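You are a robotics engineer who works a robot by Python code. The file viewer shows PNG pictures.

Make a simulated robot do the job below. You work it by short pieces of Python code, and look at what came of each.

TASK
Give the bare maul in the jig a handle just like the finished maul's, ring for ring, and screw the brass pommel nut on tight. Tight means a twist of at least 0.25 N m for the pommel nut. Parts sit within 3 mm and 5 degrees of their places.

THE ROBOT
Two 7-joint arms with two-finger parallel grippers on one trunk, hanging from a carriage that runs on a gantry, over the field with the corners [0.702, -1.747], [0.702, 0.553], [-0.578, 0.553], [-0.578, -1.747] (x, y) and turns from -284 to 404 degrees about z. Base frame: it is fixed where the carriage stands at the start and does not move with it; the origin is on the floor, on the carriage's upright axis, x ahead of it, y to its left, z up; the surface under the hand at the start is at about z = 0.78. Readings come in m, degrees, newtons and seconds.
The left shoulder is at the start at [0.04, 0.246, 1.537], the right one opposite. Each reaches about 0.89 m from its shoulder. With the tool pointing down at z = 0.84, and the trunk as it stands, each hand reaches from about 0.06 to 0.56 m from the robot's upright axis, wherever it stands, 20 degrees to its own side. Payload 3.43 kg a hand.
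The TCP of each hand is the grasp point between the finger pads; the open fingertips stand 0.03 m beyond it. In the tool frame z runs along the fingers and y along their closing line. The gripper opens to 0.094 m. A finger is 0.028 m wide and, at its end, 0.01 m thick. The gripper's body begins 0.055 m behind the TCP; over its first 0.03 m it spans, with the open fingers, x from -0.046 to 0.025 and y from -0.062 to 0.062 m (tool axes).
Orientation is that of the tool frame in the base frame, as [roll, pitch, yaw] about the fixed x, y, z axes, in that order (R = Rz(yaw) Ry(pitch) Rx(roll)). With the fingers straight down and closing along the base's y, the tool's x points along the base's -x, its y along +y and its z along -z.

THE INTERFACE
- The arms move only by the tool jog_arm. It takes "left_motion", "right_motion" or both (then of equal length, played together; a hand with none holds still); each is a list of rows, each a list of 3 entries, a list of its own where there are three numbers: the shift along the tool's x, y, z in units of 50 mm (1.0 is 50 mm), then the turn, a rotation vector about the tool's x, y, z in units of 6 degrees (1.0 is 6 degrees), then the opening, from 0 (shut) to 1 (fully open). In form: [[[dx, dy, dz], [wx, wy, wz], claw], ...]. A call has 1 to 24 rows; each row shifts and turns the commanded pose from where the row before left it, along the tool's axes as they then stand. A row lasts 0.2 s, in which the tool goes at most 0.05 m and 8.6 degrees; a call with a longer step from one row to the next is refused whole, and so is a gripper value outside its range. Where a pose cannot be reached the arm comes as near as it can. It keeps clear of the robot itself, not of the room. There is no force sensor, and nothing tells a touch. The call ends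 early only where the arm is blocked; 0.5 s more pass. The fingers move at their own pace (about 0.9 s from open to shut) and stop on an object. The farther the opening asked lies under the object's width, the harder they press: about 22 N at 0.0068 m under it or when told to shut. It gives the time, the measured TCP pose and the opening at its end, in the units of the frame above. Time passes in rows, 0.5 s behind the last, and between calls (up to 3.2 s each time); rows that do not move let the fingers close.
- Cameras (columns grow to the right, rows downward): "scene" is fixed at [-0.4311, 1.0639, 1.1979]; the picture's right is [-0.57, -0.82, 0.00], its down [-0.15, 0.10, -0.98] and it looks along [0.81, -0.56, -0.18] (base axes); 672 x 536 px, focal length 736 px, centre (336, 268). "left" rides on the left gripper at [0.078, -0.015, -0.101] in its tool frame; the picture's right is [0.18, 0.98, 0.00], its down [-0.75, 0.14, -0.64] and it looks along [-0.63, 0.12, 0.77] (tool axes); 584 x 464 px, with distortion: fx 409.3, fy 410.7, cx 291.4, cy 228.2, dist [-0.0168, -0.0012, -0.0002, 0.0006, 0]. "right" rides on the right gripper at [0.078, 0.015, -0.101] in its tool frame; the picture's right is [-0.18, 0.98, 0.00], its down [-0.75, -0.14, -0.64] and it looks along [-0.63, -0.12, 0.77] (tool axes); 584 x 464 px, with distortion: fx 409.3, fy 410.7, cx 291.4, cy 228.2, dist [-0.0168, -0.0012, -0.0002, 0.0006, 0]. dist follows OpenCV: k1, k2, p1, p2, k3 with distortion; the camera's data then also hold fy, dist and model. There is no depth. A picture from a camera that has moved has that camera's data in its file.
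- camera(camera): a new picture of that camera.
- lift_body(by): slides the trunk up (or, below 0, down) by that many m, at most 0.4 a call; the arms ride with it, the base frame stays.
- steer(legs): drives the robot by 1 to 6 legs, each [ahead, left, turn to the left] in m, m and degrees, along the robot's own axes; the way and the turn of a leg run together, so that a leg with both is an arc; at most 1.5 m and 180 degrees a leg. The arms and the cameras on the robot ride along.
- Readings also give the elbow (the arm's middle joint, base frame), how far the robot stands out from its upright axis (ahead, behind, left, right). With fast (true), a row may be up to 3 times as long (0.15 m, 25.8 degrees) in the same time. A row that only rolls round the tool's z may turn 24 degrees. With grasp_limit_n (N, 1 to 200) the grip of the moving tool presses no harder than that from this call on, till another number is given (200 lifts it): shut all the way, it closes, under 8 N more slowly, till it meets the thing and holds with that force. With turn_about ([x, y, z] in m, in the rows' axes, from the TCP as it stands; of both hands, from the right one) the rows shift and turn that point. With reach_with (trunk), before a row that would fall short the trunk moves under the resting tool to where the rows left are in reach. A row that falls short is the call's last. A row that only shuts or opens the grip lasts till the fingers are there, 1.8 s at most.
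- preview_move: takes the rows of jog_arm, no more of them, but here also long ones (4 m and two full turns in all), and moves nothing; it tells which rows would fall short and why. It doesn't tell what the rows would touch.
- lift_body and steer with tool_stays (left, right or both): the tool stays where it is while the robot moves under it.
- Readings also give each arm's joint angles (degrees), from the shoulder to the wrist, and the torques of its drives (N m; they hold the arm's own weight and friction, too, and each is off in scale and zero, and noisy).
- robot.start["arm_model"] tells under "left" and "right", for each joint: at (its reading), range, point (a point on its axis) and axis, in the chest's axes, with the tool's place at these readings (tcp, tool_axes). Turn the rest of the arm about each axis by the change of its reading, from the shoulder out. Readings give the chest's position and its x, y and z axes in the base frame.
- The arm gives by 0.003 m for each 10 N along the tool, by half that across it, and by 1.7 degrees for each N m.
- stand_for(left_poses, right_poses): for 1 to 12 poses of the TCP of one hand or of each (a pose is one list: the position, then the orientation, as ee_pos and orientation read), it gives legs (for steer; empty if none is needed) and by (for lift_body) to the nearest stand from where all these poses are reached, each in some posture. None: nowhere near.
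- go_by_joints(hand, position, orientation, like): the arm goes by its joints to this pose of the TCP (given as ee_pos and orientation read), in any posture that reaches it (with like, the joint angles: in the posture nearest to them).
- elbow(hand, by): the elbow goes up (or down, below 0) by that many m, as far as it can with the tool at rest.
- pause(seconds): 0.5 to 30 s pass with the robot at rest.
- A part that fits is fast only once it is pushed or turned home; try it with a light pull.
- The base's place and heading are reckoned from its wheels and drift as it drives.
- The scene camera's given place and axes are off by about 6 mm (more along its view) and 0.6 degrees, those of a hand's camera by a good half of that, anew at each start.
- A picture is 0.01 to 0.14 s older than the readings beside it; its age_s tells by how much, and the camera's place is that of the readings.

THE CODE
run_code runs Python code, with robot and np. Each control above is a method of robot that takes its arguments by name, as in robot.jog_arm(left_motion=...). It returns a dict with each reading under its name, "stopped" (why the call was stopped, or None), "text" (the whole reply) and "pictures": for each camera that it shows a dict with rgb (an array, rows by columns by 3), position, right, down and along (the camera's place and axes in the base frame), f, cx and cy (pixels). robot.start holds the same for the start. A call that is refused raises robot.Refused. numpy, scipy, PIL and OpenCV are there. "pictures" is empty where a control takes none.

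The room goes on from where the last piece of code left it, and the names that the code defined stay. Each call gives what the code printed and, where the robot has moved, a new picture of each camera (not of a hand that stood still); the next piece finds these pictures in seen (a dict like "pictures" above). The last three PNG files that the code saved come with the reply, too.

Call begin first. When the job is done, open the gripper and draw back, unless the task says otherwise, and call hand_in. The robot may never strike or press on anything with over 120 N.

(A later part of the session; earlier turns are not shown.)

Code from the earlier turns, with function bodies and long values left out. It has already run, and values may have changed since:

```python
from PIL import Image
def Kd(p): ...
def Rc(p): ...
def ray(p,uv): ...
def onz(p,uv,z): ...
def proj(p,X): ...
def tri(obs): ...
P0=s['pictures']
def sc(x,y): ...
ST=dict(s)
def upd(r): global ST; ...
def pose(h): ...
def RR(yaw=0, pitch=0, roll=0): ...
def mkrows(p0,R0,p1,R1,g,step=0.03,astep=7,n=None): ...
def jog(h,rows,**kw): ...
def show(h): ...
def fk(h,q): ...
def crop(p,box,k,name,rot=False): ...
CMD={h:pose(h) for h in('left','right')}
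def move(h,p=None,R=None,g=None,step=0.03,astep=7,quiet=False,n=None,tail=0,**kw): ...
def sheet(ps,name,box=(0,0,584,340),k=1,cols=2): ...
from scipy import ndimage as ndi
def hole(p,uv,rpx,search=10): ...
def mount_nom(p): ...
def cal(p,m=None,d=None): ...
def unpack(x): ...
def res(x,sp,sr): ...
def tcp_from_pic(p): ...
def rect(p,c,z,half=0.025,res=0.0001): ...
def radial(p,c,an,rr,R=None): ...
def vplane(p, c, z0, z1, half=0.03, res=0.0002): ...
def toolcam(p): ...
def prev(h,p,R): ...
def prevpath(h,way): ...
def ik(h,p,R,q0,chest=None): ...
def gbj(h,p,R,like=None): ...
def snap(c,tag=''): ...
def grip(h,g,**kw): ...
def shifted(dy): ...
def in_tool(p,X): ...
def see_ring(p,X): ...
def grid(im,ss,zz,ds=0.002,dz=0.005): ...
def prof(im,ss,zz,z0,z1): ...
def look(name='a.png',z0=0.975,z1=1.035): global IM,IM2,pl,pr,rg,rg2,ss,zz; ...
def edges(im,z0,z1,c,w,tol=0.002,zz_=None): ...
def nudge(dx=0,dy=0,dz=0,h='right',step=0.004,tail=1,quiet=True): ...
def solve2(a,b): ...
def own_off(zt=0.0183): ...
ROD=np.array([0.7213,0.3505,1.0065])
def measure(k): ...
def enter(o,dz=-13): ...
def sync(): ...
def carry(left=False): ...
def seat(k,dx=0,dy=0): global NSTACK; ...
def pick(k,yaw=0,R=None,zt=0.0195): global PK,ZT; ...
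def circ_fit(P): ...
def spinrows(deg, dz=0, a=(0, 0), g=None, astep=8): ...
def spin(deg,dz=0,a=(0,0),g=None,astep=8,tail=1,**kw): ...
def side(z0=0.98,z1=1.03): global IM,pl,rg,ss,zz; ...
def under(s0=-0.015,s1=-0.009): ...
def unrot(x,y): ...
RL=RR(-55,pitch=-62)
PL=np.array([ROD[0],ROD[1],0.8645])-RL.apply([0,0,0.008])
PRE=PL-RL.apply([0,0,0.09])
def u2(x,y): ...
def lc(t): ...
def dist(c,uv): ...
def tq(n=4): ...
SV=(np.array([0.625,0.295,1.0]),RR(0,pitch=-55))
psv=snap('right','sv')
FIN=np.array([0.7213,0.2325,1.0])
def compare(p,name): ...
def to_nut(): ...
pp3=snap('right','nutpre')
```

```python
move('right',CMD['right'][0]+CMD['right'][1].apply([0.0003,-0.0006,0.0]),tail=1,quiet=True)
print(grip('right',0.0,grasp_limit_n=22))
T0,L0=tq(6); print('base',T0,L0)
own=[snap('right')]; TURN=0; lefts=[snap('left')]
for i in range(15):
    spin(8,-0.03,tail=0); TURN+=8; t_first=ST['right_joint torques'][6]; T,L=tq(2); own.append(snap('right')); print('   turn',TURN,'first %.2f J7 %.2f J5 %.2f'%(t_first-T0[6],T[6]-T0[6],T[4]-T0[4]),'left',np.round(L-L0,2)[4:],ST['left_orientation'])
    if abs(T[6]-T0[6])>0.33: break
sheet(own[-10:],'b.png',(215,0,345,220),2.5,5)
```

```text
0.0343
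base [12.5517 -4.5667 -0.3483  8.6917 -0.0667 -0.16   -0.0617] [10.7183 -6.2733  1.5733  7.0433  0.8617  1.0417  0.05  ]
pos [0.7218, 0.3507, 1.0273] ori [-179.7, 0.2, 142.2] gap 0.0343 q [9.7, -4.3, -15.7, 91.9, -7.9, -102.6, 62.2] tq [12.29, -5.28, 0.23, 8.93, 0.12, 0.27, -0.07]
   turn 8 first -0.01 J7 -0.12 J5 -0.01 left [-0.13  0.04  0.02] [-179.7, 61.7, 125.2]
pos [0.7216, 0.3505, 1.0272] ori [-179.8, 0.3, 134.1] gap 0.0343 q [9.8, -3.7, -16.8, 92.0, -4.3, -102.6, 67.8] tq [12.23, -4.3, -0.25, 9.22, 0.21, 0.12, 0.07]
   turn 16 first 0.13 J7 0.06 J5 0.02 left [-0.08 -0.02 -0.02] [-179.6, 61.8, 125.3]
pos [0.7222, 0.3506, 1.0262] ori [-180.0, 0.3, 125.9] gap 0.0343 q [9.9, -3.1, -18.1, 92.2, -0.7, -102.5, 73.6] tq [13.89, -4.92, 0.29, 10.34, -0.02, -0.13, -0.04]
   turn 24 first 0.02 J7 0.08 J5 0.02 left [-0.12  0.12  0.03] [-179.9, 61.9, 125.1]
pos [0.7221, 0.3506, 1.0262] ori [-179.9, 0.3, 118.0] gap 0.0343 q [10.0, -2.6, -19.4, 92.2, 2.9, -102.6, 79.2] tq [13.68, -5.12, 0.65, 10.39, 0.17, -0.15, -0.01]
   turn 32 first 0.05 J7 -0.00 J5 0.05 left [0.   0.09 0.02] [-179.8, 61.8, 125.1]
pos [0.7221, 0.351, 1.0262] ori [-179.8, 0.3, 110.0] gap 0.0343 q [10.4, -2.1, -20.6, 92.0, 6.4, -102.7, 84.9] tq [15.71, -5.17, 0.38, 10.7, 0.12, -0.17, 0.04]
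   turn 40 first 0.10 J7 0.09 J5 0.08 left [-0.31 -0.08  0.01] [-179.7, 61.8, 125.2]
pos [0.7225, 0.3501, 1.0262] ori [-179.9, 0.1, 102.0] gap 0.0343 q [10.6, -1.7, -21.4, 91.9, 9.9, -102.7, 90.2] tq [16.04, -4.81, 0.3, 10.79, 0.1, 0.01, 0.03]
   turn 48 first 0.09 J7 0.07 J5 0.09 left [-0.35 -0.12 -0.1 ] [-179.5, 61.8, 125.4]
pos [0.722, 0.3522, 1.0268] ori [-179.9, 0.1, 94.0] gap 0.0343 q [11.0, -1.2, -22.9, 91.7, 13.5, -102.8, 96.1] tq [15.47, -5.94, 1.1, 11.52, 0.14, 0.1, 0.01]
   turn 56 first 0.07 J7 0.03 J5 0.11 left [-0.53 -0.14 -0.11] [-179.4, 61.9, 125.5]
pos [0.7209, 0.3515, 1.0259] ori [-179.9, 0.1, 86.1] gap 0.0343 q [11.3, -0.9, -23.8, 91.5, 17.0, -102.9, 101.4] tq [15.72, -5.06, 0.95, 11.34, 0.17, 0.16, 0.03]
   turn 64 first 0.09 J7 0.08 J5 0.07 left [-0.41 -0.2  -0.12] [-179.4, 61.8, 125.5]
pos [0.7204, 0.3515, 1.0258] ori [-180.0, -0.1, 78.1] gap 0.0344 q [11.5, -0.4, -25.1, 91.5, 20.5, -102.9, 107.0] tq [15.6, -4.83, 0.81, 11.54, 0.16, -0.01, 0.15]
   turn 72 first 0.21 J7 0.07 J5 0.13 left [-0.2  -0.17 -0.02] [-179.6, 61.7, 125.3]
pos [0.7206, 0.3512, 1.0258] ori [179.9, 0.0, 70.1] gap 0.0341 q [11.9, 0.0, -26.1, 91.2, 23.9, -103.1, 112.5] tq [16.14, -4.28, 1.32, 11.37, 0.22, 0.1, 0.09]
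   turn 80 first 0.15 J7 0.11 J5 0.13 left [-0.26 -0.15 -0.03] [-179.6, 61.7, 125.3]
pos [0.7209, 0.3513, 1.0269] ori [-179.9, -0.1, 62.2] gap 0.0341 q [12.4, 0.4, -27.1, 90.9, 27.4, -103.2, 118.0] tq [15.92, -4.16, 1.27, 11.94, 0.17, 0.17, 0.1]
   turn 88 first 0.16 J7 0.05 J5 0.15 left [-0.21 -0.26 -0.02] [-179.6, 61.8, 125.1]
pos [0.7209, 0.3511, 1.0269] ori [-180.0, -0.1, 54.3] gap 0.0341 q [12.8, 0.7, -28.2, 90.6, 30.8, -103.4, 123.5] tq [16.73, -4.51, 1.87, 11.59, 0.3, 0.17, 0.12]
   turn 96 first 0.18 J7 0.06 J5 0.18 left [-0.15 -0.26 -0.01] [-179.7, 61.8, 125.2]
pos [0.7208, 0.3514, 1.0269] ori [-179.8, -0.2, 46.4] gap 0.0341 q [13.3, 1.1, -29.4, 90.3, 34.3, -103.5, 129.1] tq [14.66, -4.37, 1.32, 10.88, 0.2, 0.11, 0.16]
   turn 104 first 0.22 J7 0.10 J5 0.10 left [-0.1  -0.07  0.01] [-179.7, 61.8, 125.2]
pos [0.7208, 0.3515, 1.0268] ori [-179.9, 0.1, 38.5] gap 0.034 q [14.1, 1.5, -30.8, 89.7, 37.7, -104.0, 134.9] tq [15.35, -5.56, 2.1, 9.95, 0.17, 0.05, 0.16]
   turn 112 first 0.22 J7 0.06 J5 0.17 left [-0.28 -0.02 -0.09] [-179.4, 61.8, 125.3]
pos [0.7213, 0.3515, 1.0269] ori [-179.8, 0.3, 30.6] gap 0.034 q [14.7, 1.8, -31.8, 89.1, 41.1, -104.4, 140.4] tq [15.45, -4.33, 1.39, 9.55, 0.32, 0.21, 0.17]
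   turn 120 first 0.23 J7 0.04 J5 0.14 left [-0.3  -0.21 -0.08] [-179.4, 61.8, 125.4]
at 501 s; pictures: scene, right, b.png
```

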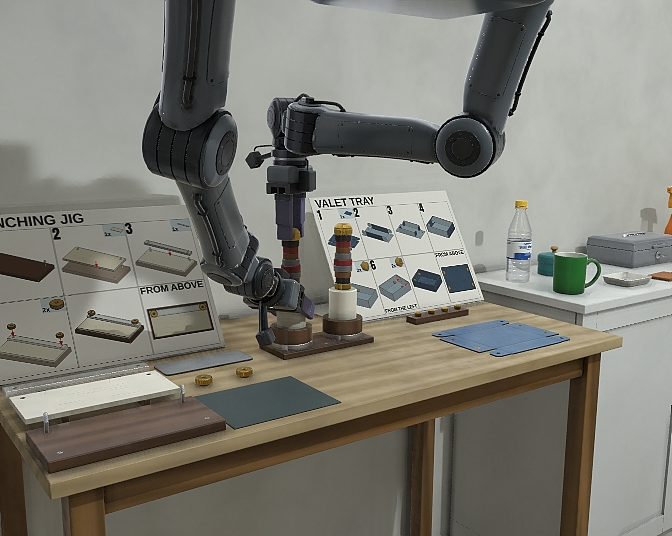

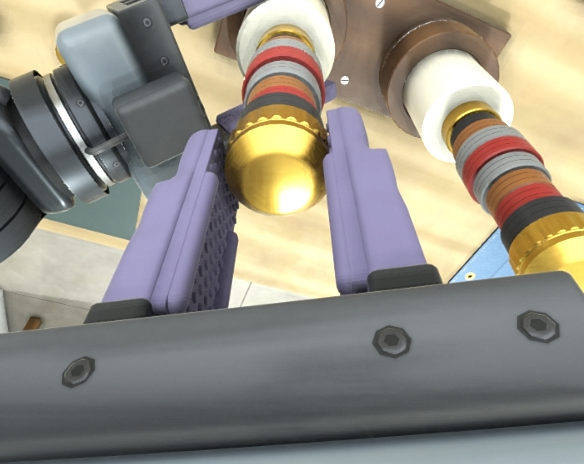

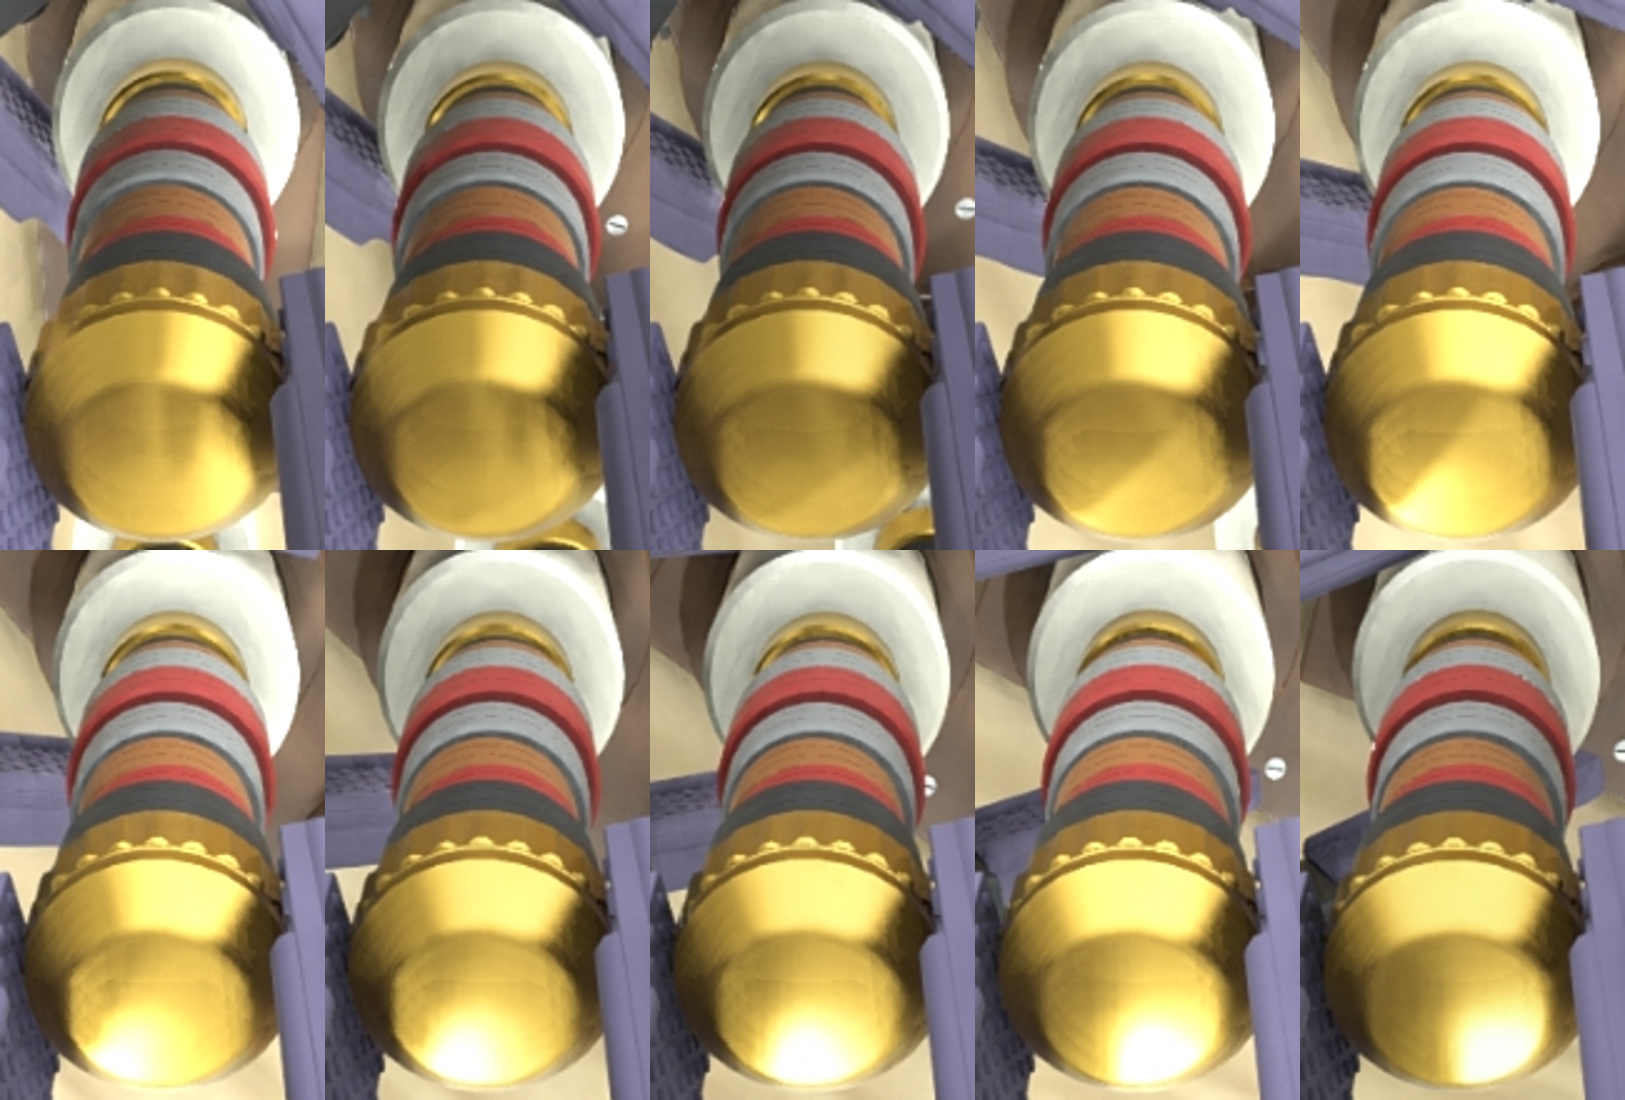

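```python
def spinq(deg,dz=0,**kw):
    rows,p,R=spinrows(deg,dz)
    r=upd(robot.jog_arm(right_motion=rows,**kw))
    if r.get('stopped') or 'out of reach' in r['text']:
        print(r['text']); CMD['right']=pose('right'); raise RuntimeError('spin fell short')
    CMD['right']=(p,R); lag=np.degrees((pose('right')[1]*R.inv()).as_rotvec())[2]
    t=ST['right_joint torques']; return t[6],t[4],lag
print(grip('right',0.58))
spin(-120,0)
B=np.array([spinq(8) for i in range(8)]); print('free: J7,J5,lag',B.mean(0),B.std(0))
spin(-64,0)
print(grip('right',0.0,grasp_limit_n=22))
own=[snap('right')]; TURN=0; H=[]
for i in range(15):
    a=np.array(spinq(8,-0.03))-B.mean(0); H.append(a); TURN+=8; own.append(snap('right')); print('turn',TURN,'J7 %.2f J5 %.2f lag %.2f'%tuple(a),'gap',ST['right_finger_gap'])
    if len(H)>=3 and np.mean(H[-3:],0)[0]>0.40: break
sheet(own[-10:],'b.png',(215,0,345,220),2.5,5)
```

```text
0.0543
pos [0.7212, 0.3519, 1.0286] ori [-179.9, 0.0, 150.0] gap 0.0543 q [9.5, -5.0, -14.3, 92.1, -11.4, -102.8, 56.5] tq [12.55, -4.22, 0.09, 9.56, -0.1, 0.13, -0.01]
free: J7,J5,lag [-0.0525 -0.0025 -0.0877] [0.0323 0.0612 0.1615]
pos [0.7214, 0.3512, 1.0276] ori [-179.9, 0.1, 150.0] gap 0.0543 q [9.6, -4.4, -15.4, 92.1, -8.4, -102.7, 54.7] tq [13.41, -4.9, -0.41, 9.44, -0.1, -0.09, -0.11]
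0.0353
turn 8 J7 0.29 J5 0.39 lag 0.79 gap 0.0353
turn 16 J7 0.30 J5 0.28 lag 0.69 gap 0.0353
turn 24 J7 0.34 J5 0.39 lag 0.79 gap 0.0353
turn 32 J7 0.29 J5 0.41 lag 0.59 gap 0.0355
turn 40 J7 0.22 J5 0.29 lag 0.49 gap 0.0359
turn 48 J7 0.14 J5 0.26 lag 0.39 gap 0.0358
turn 56 J7 0.08 J5 0.12 lag -0.01 gap 0.0354
turn 64 J7 0.26 J5 0.38 lag 0.89 gap 0.0343
turn 72 J7 0.36 J5 0.39 lag 0.69 gap 0.0343
turn 80 J7 0.32 J5 0.34 lag 0.49 gap 0.0343
turn 88 J7 0.44 J5 0.45 lag 0.79 gap 0.0347
turn 96 J7 0.32 J5 0.35 lag 0.39 gap 0.0353
turn 104 J7 0.32 J5 0.31 lag 0.49 gap 0.036
turn 112 J7 0.22 J5 0.24 lag 0.39 gap 0.0363
turn 120 J7 0.10 J5 0.12 lag 0.09 gap 0.0351
at 523 s; pictures: scene, b.png
```

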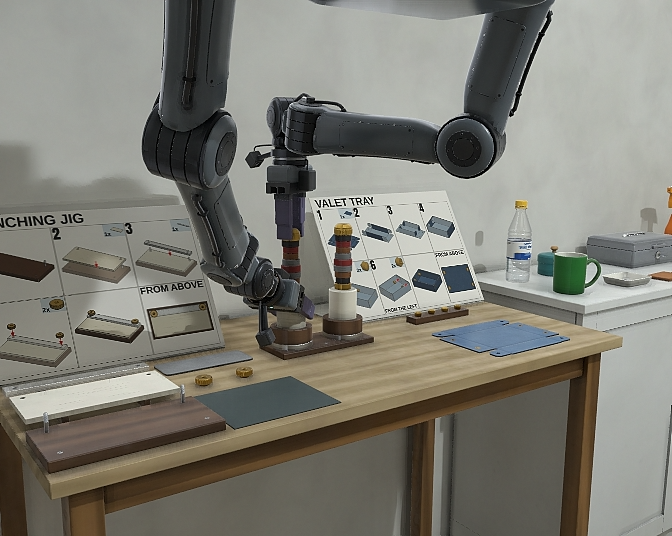

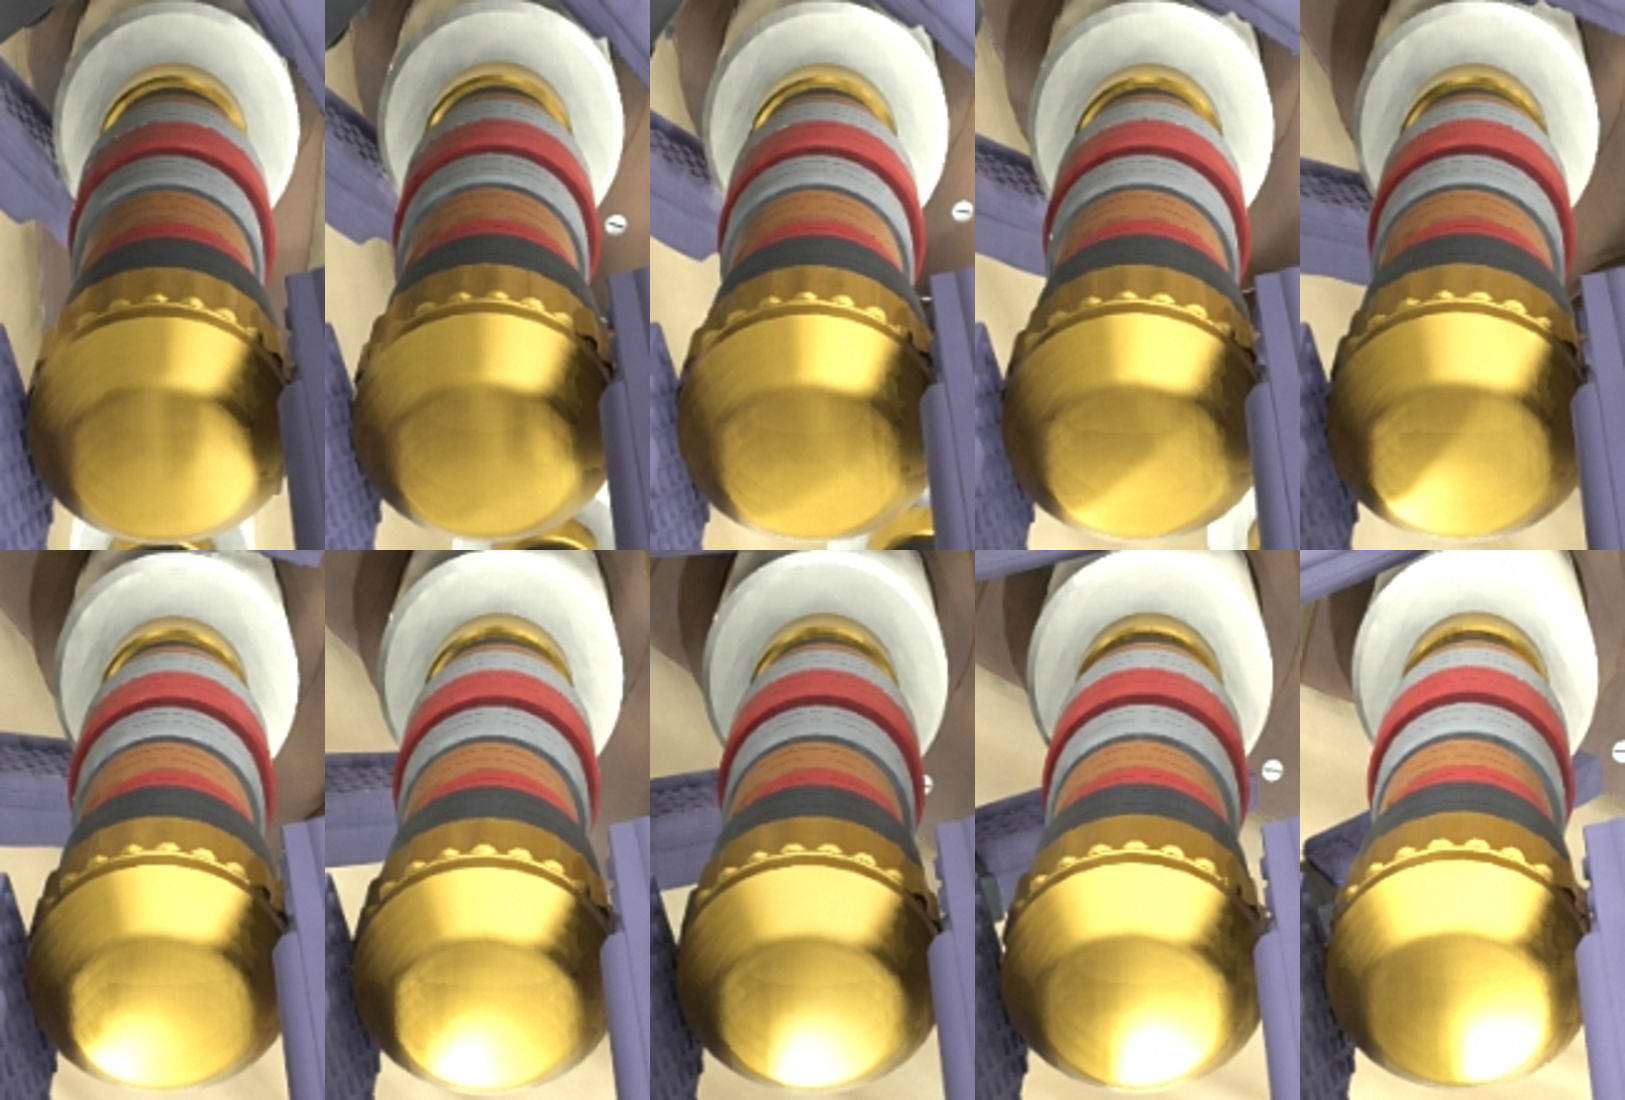

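```python
print(grip('right',0.58))
spin(-56,0)
print(grip('right',0.0,grasp_limit_n=200))
own=[snap('right')]; TURN=0; H=[]
for i in range(9):
    a=np.array(spinq(3,0))-B.mean(0); H.append(a); TURN+=3; own.append(snap('right')); print('turn',TURN,'J7 %.2f J5 %.2f lag %.2f'%tuple(a),'gap',ST['right_finger_gap'])
# unroll the rib tops to see how far the nut lags behind the hand
q=toolcam(own[0]); an=np.radians(np.arange(-60,60,0.1)); S=[]
for p in own:
    pr_,_=radial(toolcam(p),[0,-0.0004,0.0185],an,np.arange(0.0155,0.021,0.0001)); S.append(pr_.transpose(1,0,2))
Image.fromarray(np.vstack(S).astype(np.uint8)).save('a.png')
```

```text
0.0543
pos [0.7221, 0.3512, 1.0271] ori [179.9, 0.3, 85.9] gap 0.0543 q [11.4, -0.5, -24.6, 91.7, 17.9, -103.0, 101.3] tq [12.33, -4.63, 0.96, 9.35, 0.01, 0.12, -0.1]
0.0359
turn 3 J7 0.24 J5 0.31 lag 0.19 gap 0.0361
turn 6 J7 0.23 J5 0.20 lag 0.49 gap 0.036
turn 9 J7 0.12 J5 0.20 lag 0.29 gap 0.0357
turn 12 J7 0.11 J5 0.25 lag 0.49 gap 0.0355
turn 15 J7 0.03 J5 0.06 lag 0.19 gap 0.0351
turn 18 J7 0.04 J5 0.05 lag 0.19 gap 0.0347
turn 21 J7 0.17 J5 0.19 lag 0.39 gap 0.0342
turn 24 J7 0.32 J5 0.37 lag 0.69 gap 0.0345
turn 27 J7 0.07 J5 0.24 lag 0.29 gap 0.0344
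at 532 s; pictures: scene, right, a.png
```

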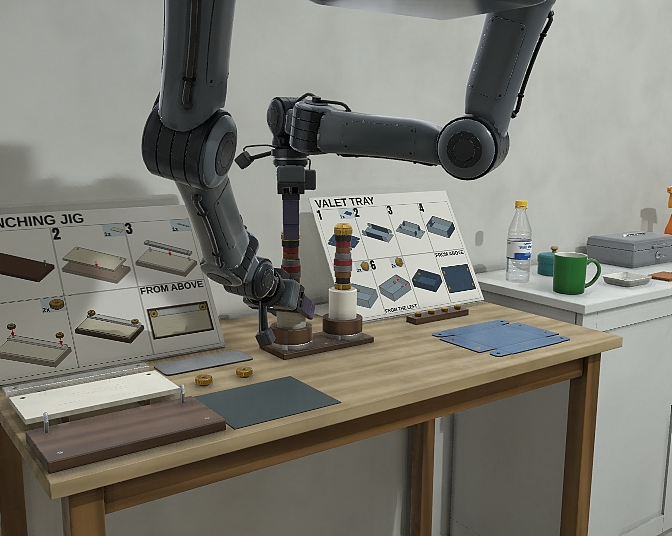

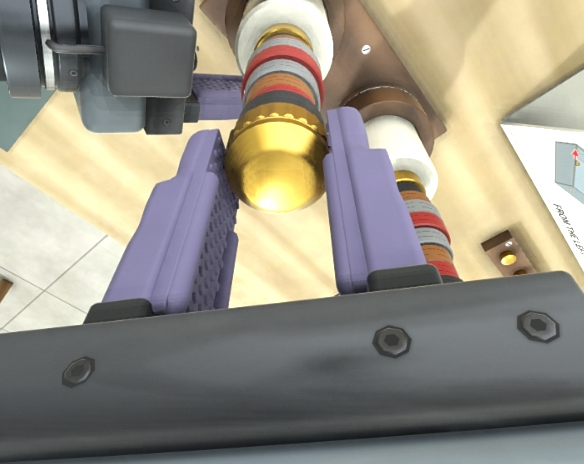

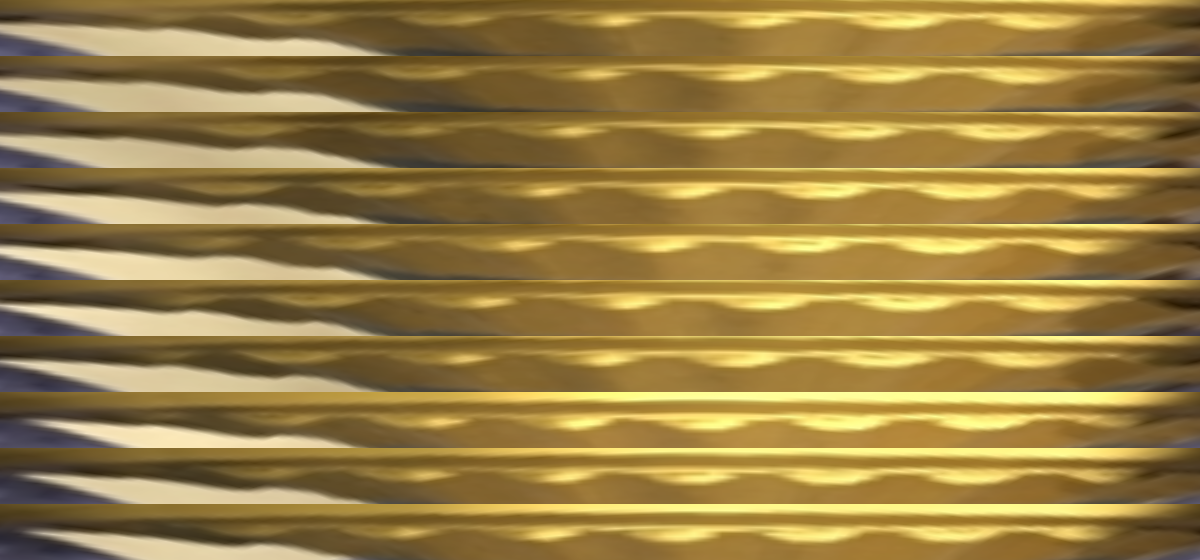

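```python
own=[snap('right')]; TURN=0; H=[]
for i in range(5):
    a=np.array(spinq(6,0))-B.mean(0); H.append(a); TURN+=6; own.append(snap('right')); print('turn',TURN,'J7 %.2f J5 %.2f lag %.2f'%tuple(a),'gap',ST['right_finger_gap'])
    if ST['right_finger_gap']>0.0352: break
S=[]
for p in own:
    pr_,_=radial(toolcam(p),[0,-0.0004,0.0185],an,np.arange(0.0155,0.021,0.0001)); S.append(pr_.transpose(1,0,2))
Image.fromarray(np.vstack(S).astype(np.uint8)).save('a.png')
```

```text
turn 6 J7 0.18 J5 0.28 lag 0.69 gap 0.0346
turn 12 J7 0.41 J5 0.40 lag 0.89 gap 0.0349
turn 18 J7 0.35 J5 0.32 lag 0.59 gap 0.0354
at 534 s; pictures: scene, right, a.png
```

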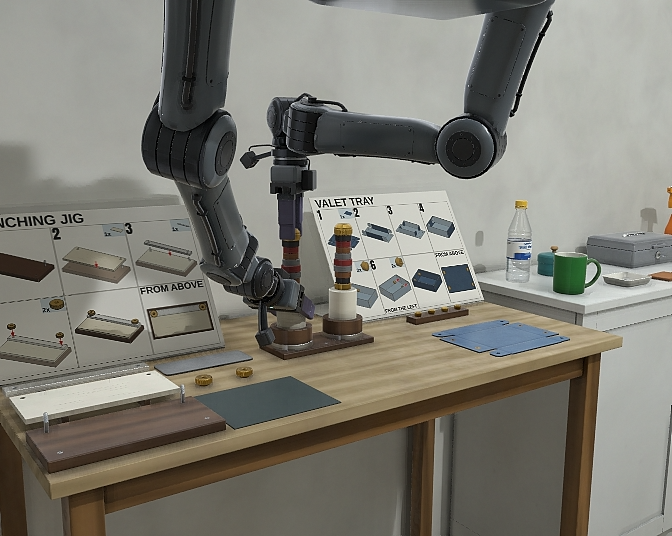

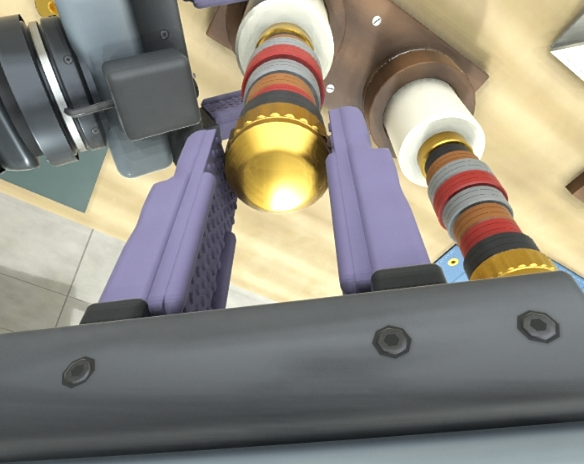

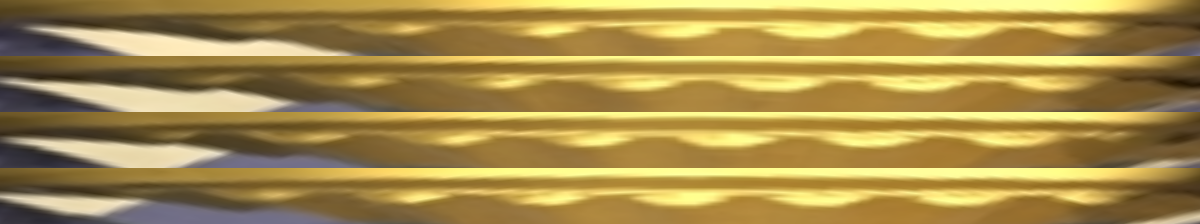

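```python
print(grip('right',0.62))
nudge(0,0,33,step=0.01)
yaw=(CMD['right'][1]*RR(0).inv()).as_rotvec()[2]*180/np.pi; print(yaw)
spin(yaw+30,0)
move('right',[0.66,0.31,1.06],RR(-30),quiet=True)
move('right',[0.60,0.24,1.02],RR(0,pitch=-20),g=1.0,quiet=True,tail=1); sync()
print(grip('left',1.0,grasp_limit_n=200))
move('left',PL-RL.apply([0,0,0.04]),RL,step=0.01,quiet=True)
move('left',PRE,RL,step=0.02,quiet=True)
move('left',[0.62,0.54,1.0],RL,step=0.025)
move('right',[0.60,0.295,0.985],RR(0,pitch=-45),tail=2)
psv=snap('right','sv2'); crop(psv,(100,0,484,300),3,'b.png',True)
```

```text
0.0585
-139.00000000000003
pos [0.7217, 0.3513, 1.0584] ori [-180.0, 0.0, 150.2] gap 0.0585 q [10.4, -4.9, -15.5, 96.2, -6.2, -107.6, 52.3] tq [13.83, -5.22, -0.39, 8.81, 0.02, -0.04, -0.03]
0.0942
left t 547.8 pos [0.618, 0.5399, 1.0026] ori [-179.7, 61.8, 125.3] gap 0.0942 q [-6.7, 41.6, -40.9, 106.7, -15.0, -6.1, 22.4]
   err mm [-2.  -0.1  2.6] deg [0.0822 0.2307 0.0354] chest [0.2534, 0.4517, 1.4972]
right t 549.2 pos [0.5988, 0.2957, 0.9837] ori [180.0, 45.1, -179.8] gap 0.0934 q [-6.4, 36.2, -63.5, 113.6, 52.4, -47.1, 21.7]
   err mm [-1.2  0.7 -1.3] deg [ 0.0002 -0.1     0.2   ] chest [0.2534, 0.4516, 1.4969]
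at 549 s; pictures: scene, right, left, b.png
```

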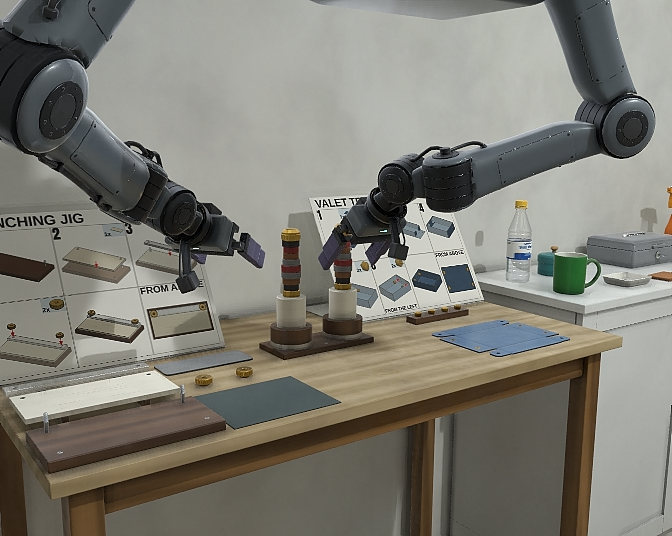

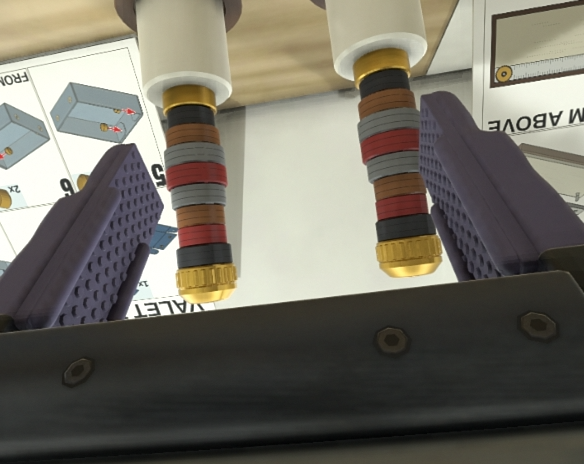

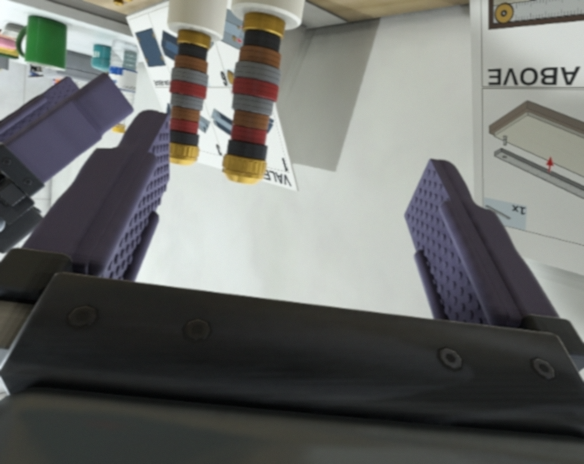

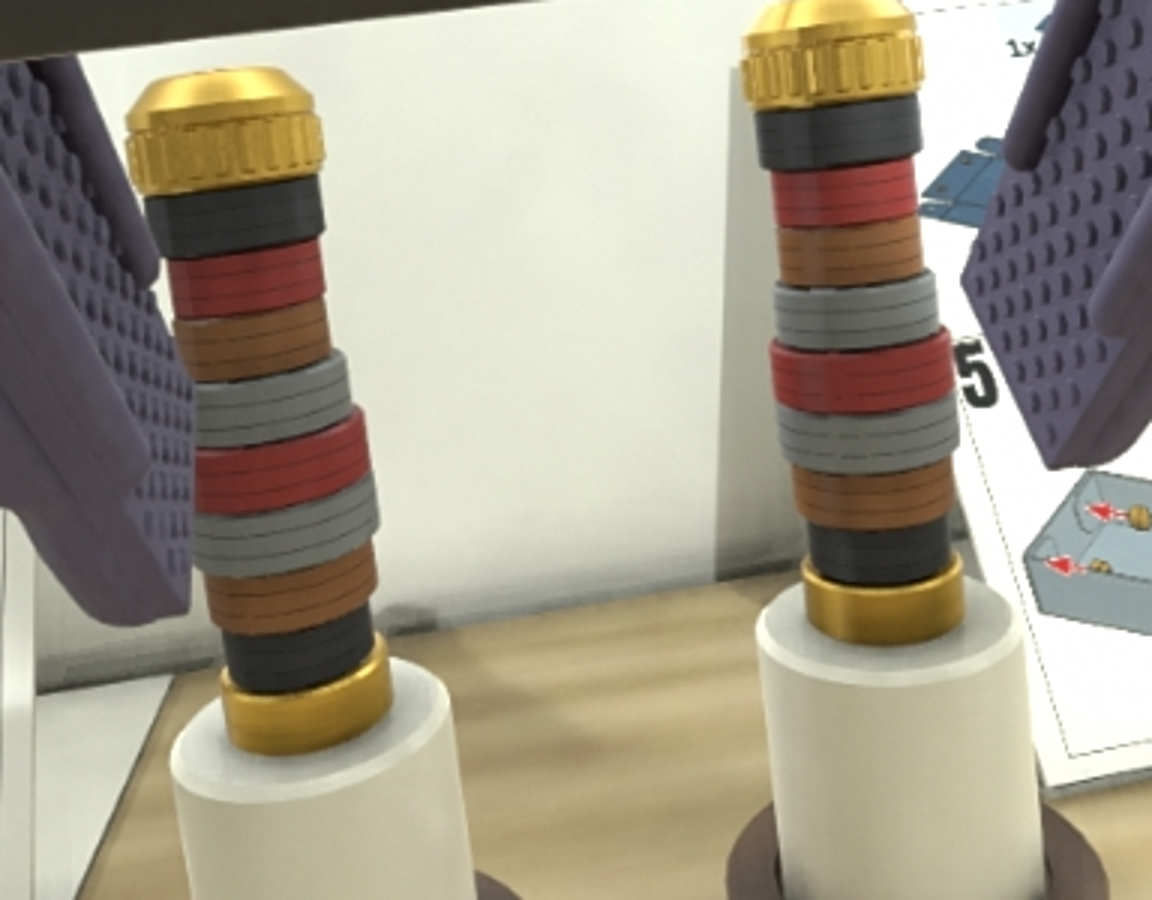

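```python
q=cal(psv); a,s_,z_,_=vplane(q,ROD,0.87,1.025,0.03,0.00016); b,_,_,_=vplane(q,FIN,0.87,1.025,0.03,0.00016)
Image.fromarray(np.hstack([grid(a,s_,z_),grid(b,s_,z_)])).save('a.png')
move('right',[0.53,0.17,1.02],RR(0,pitch=-30),quiet=True)
move('left',[0.57,0.64,1.05],RL,quiet=True)
r=upd(robot.lift_body(by=0.04)); r=upd(robot.pause(seconds=2))
e=snap('scene'); sheet([P0['scene'],e],'b.png',(0,190,672,500),1.6,1)
show('left');show('right')
```

```text
left t 555.1 pos [0.5705, 0.6399, 1.0903] ori [-179.8, 61.9, 125.2] gap 0.0942 q [-21.8, 62.7, -31.1, 119.4, -8.5, 2.9, 30.4]
right t 555.1 pos [0.5268, 0.1703, 1.0606] ori [180.0, 29.9, 179.9] gap 0.0934 q [-17.6, 69.8, -48.8, 132.2, 14.1, -55.1, 65.6]
at 555 s; pictures: scene, right, left, a.png, b.png
```

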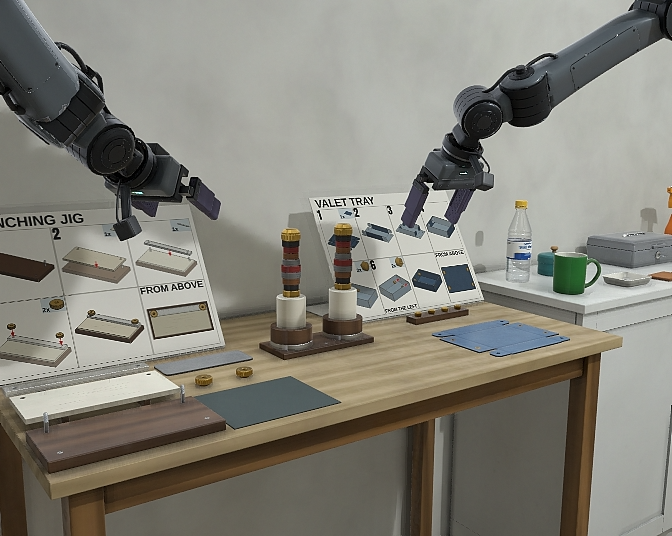

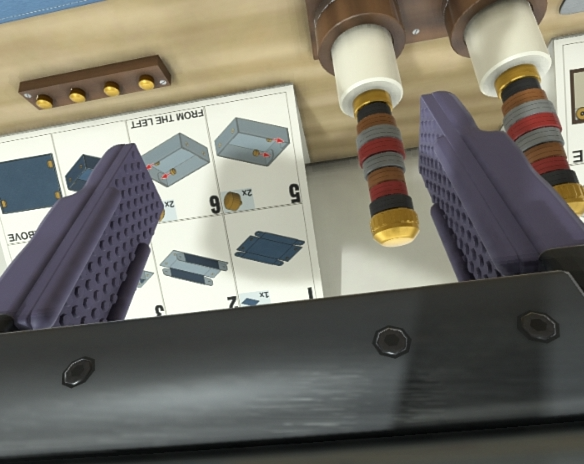

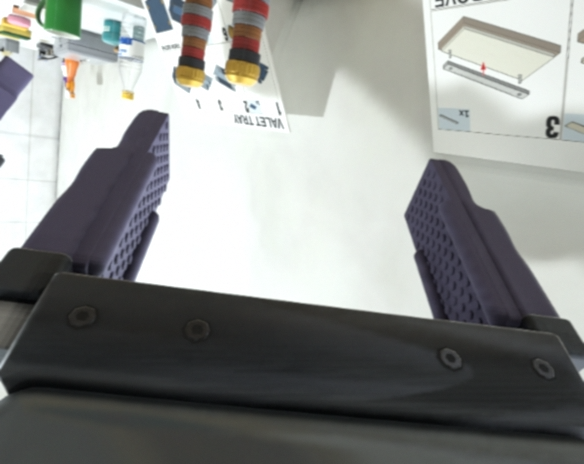

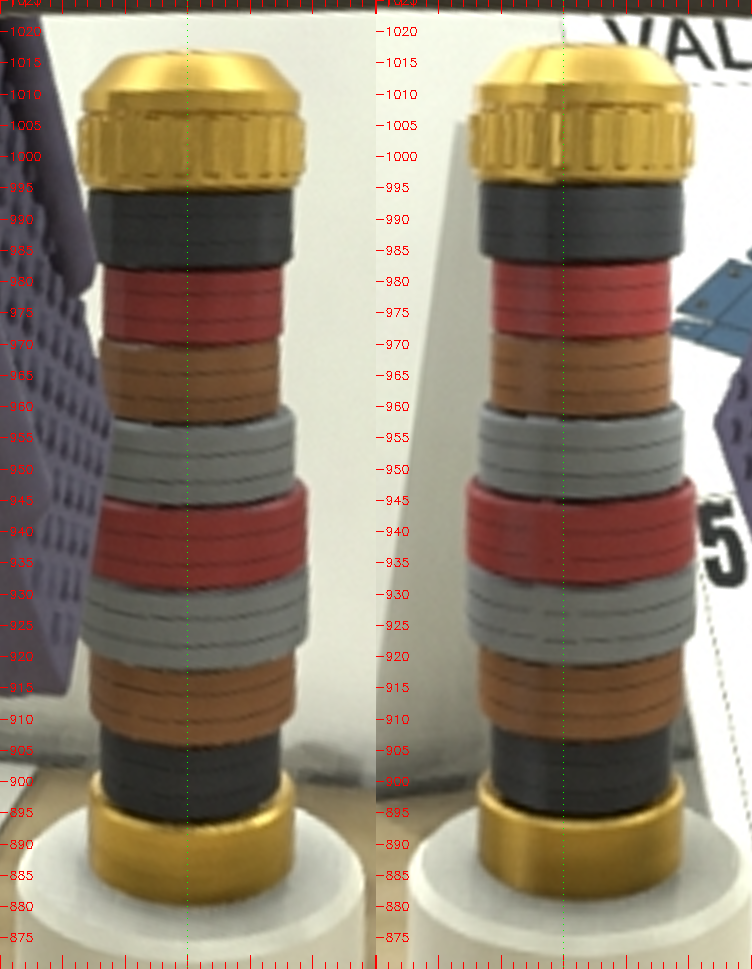

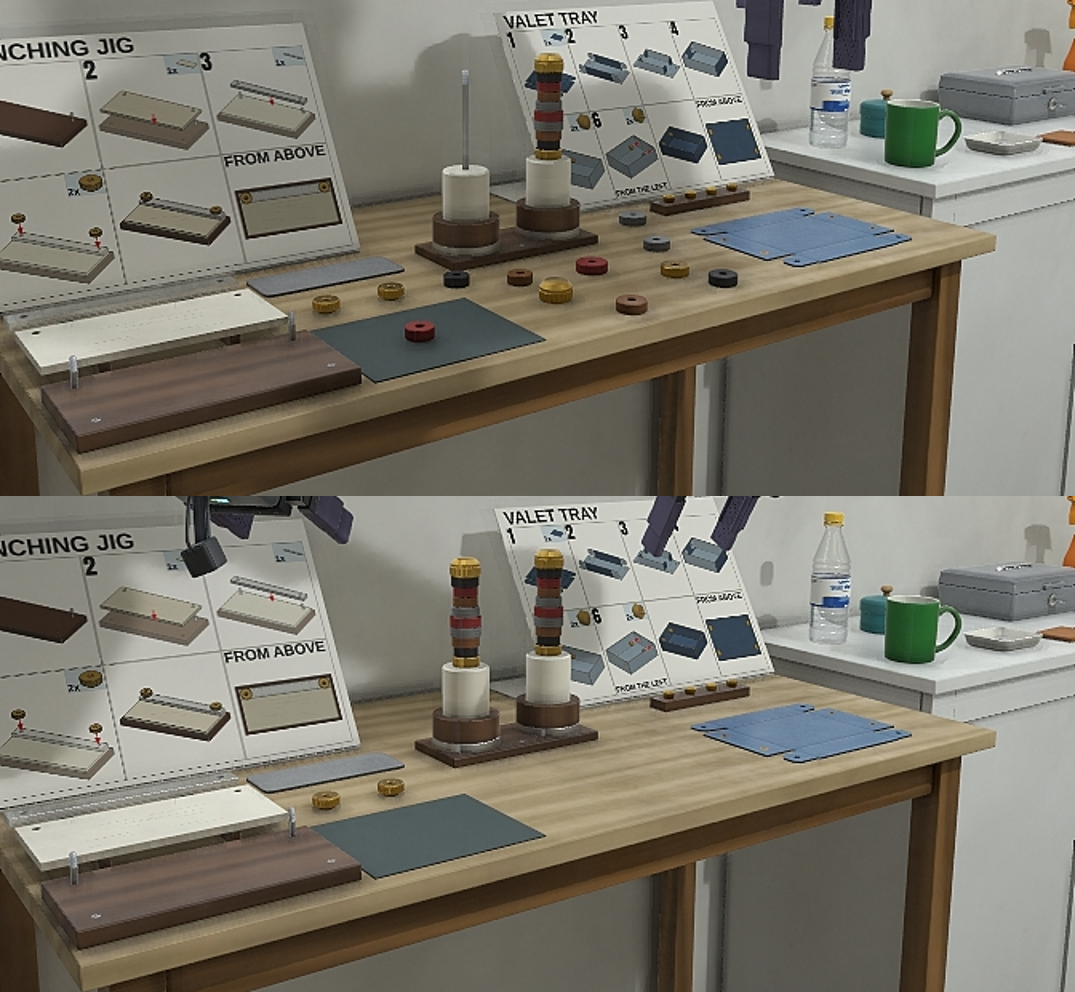

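Request:
hand_in()

```text
Handed in.
```

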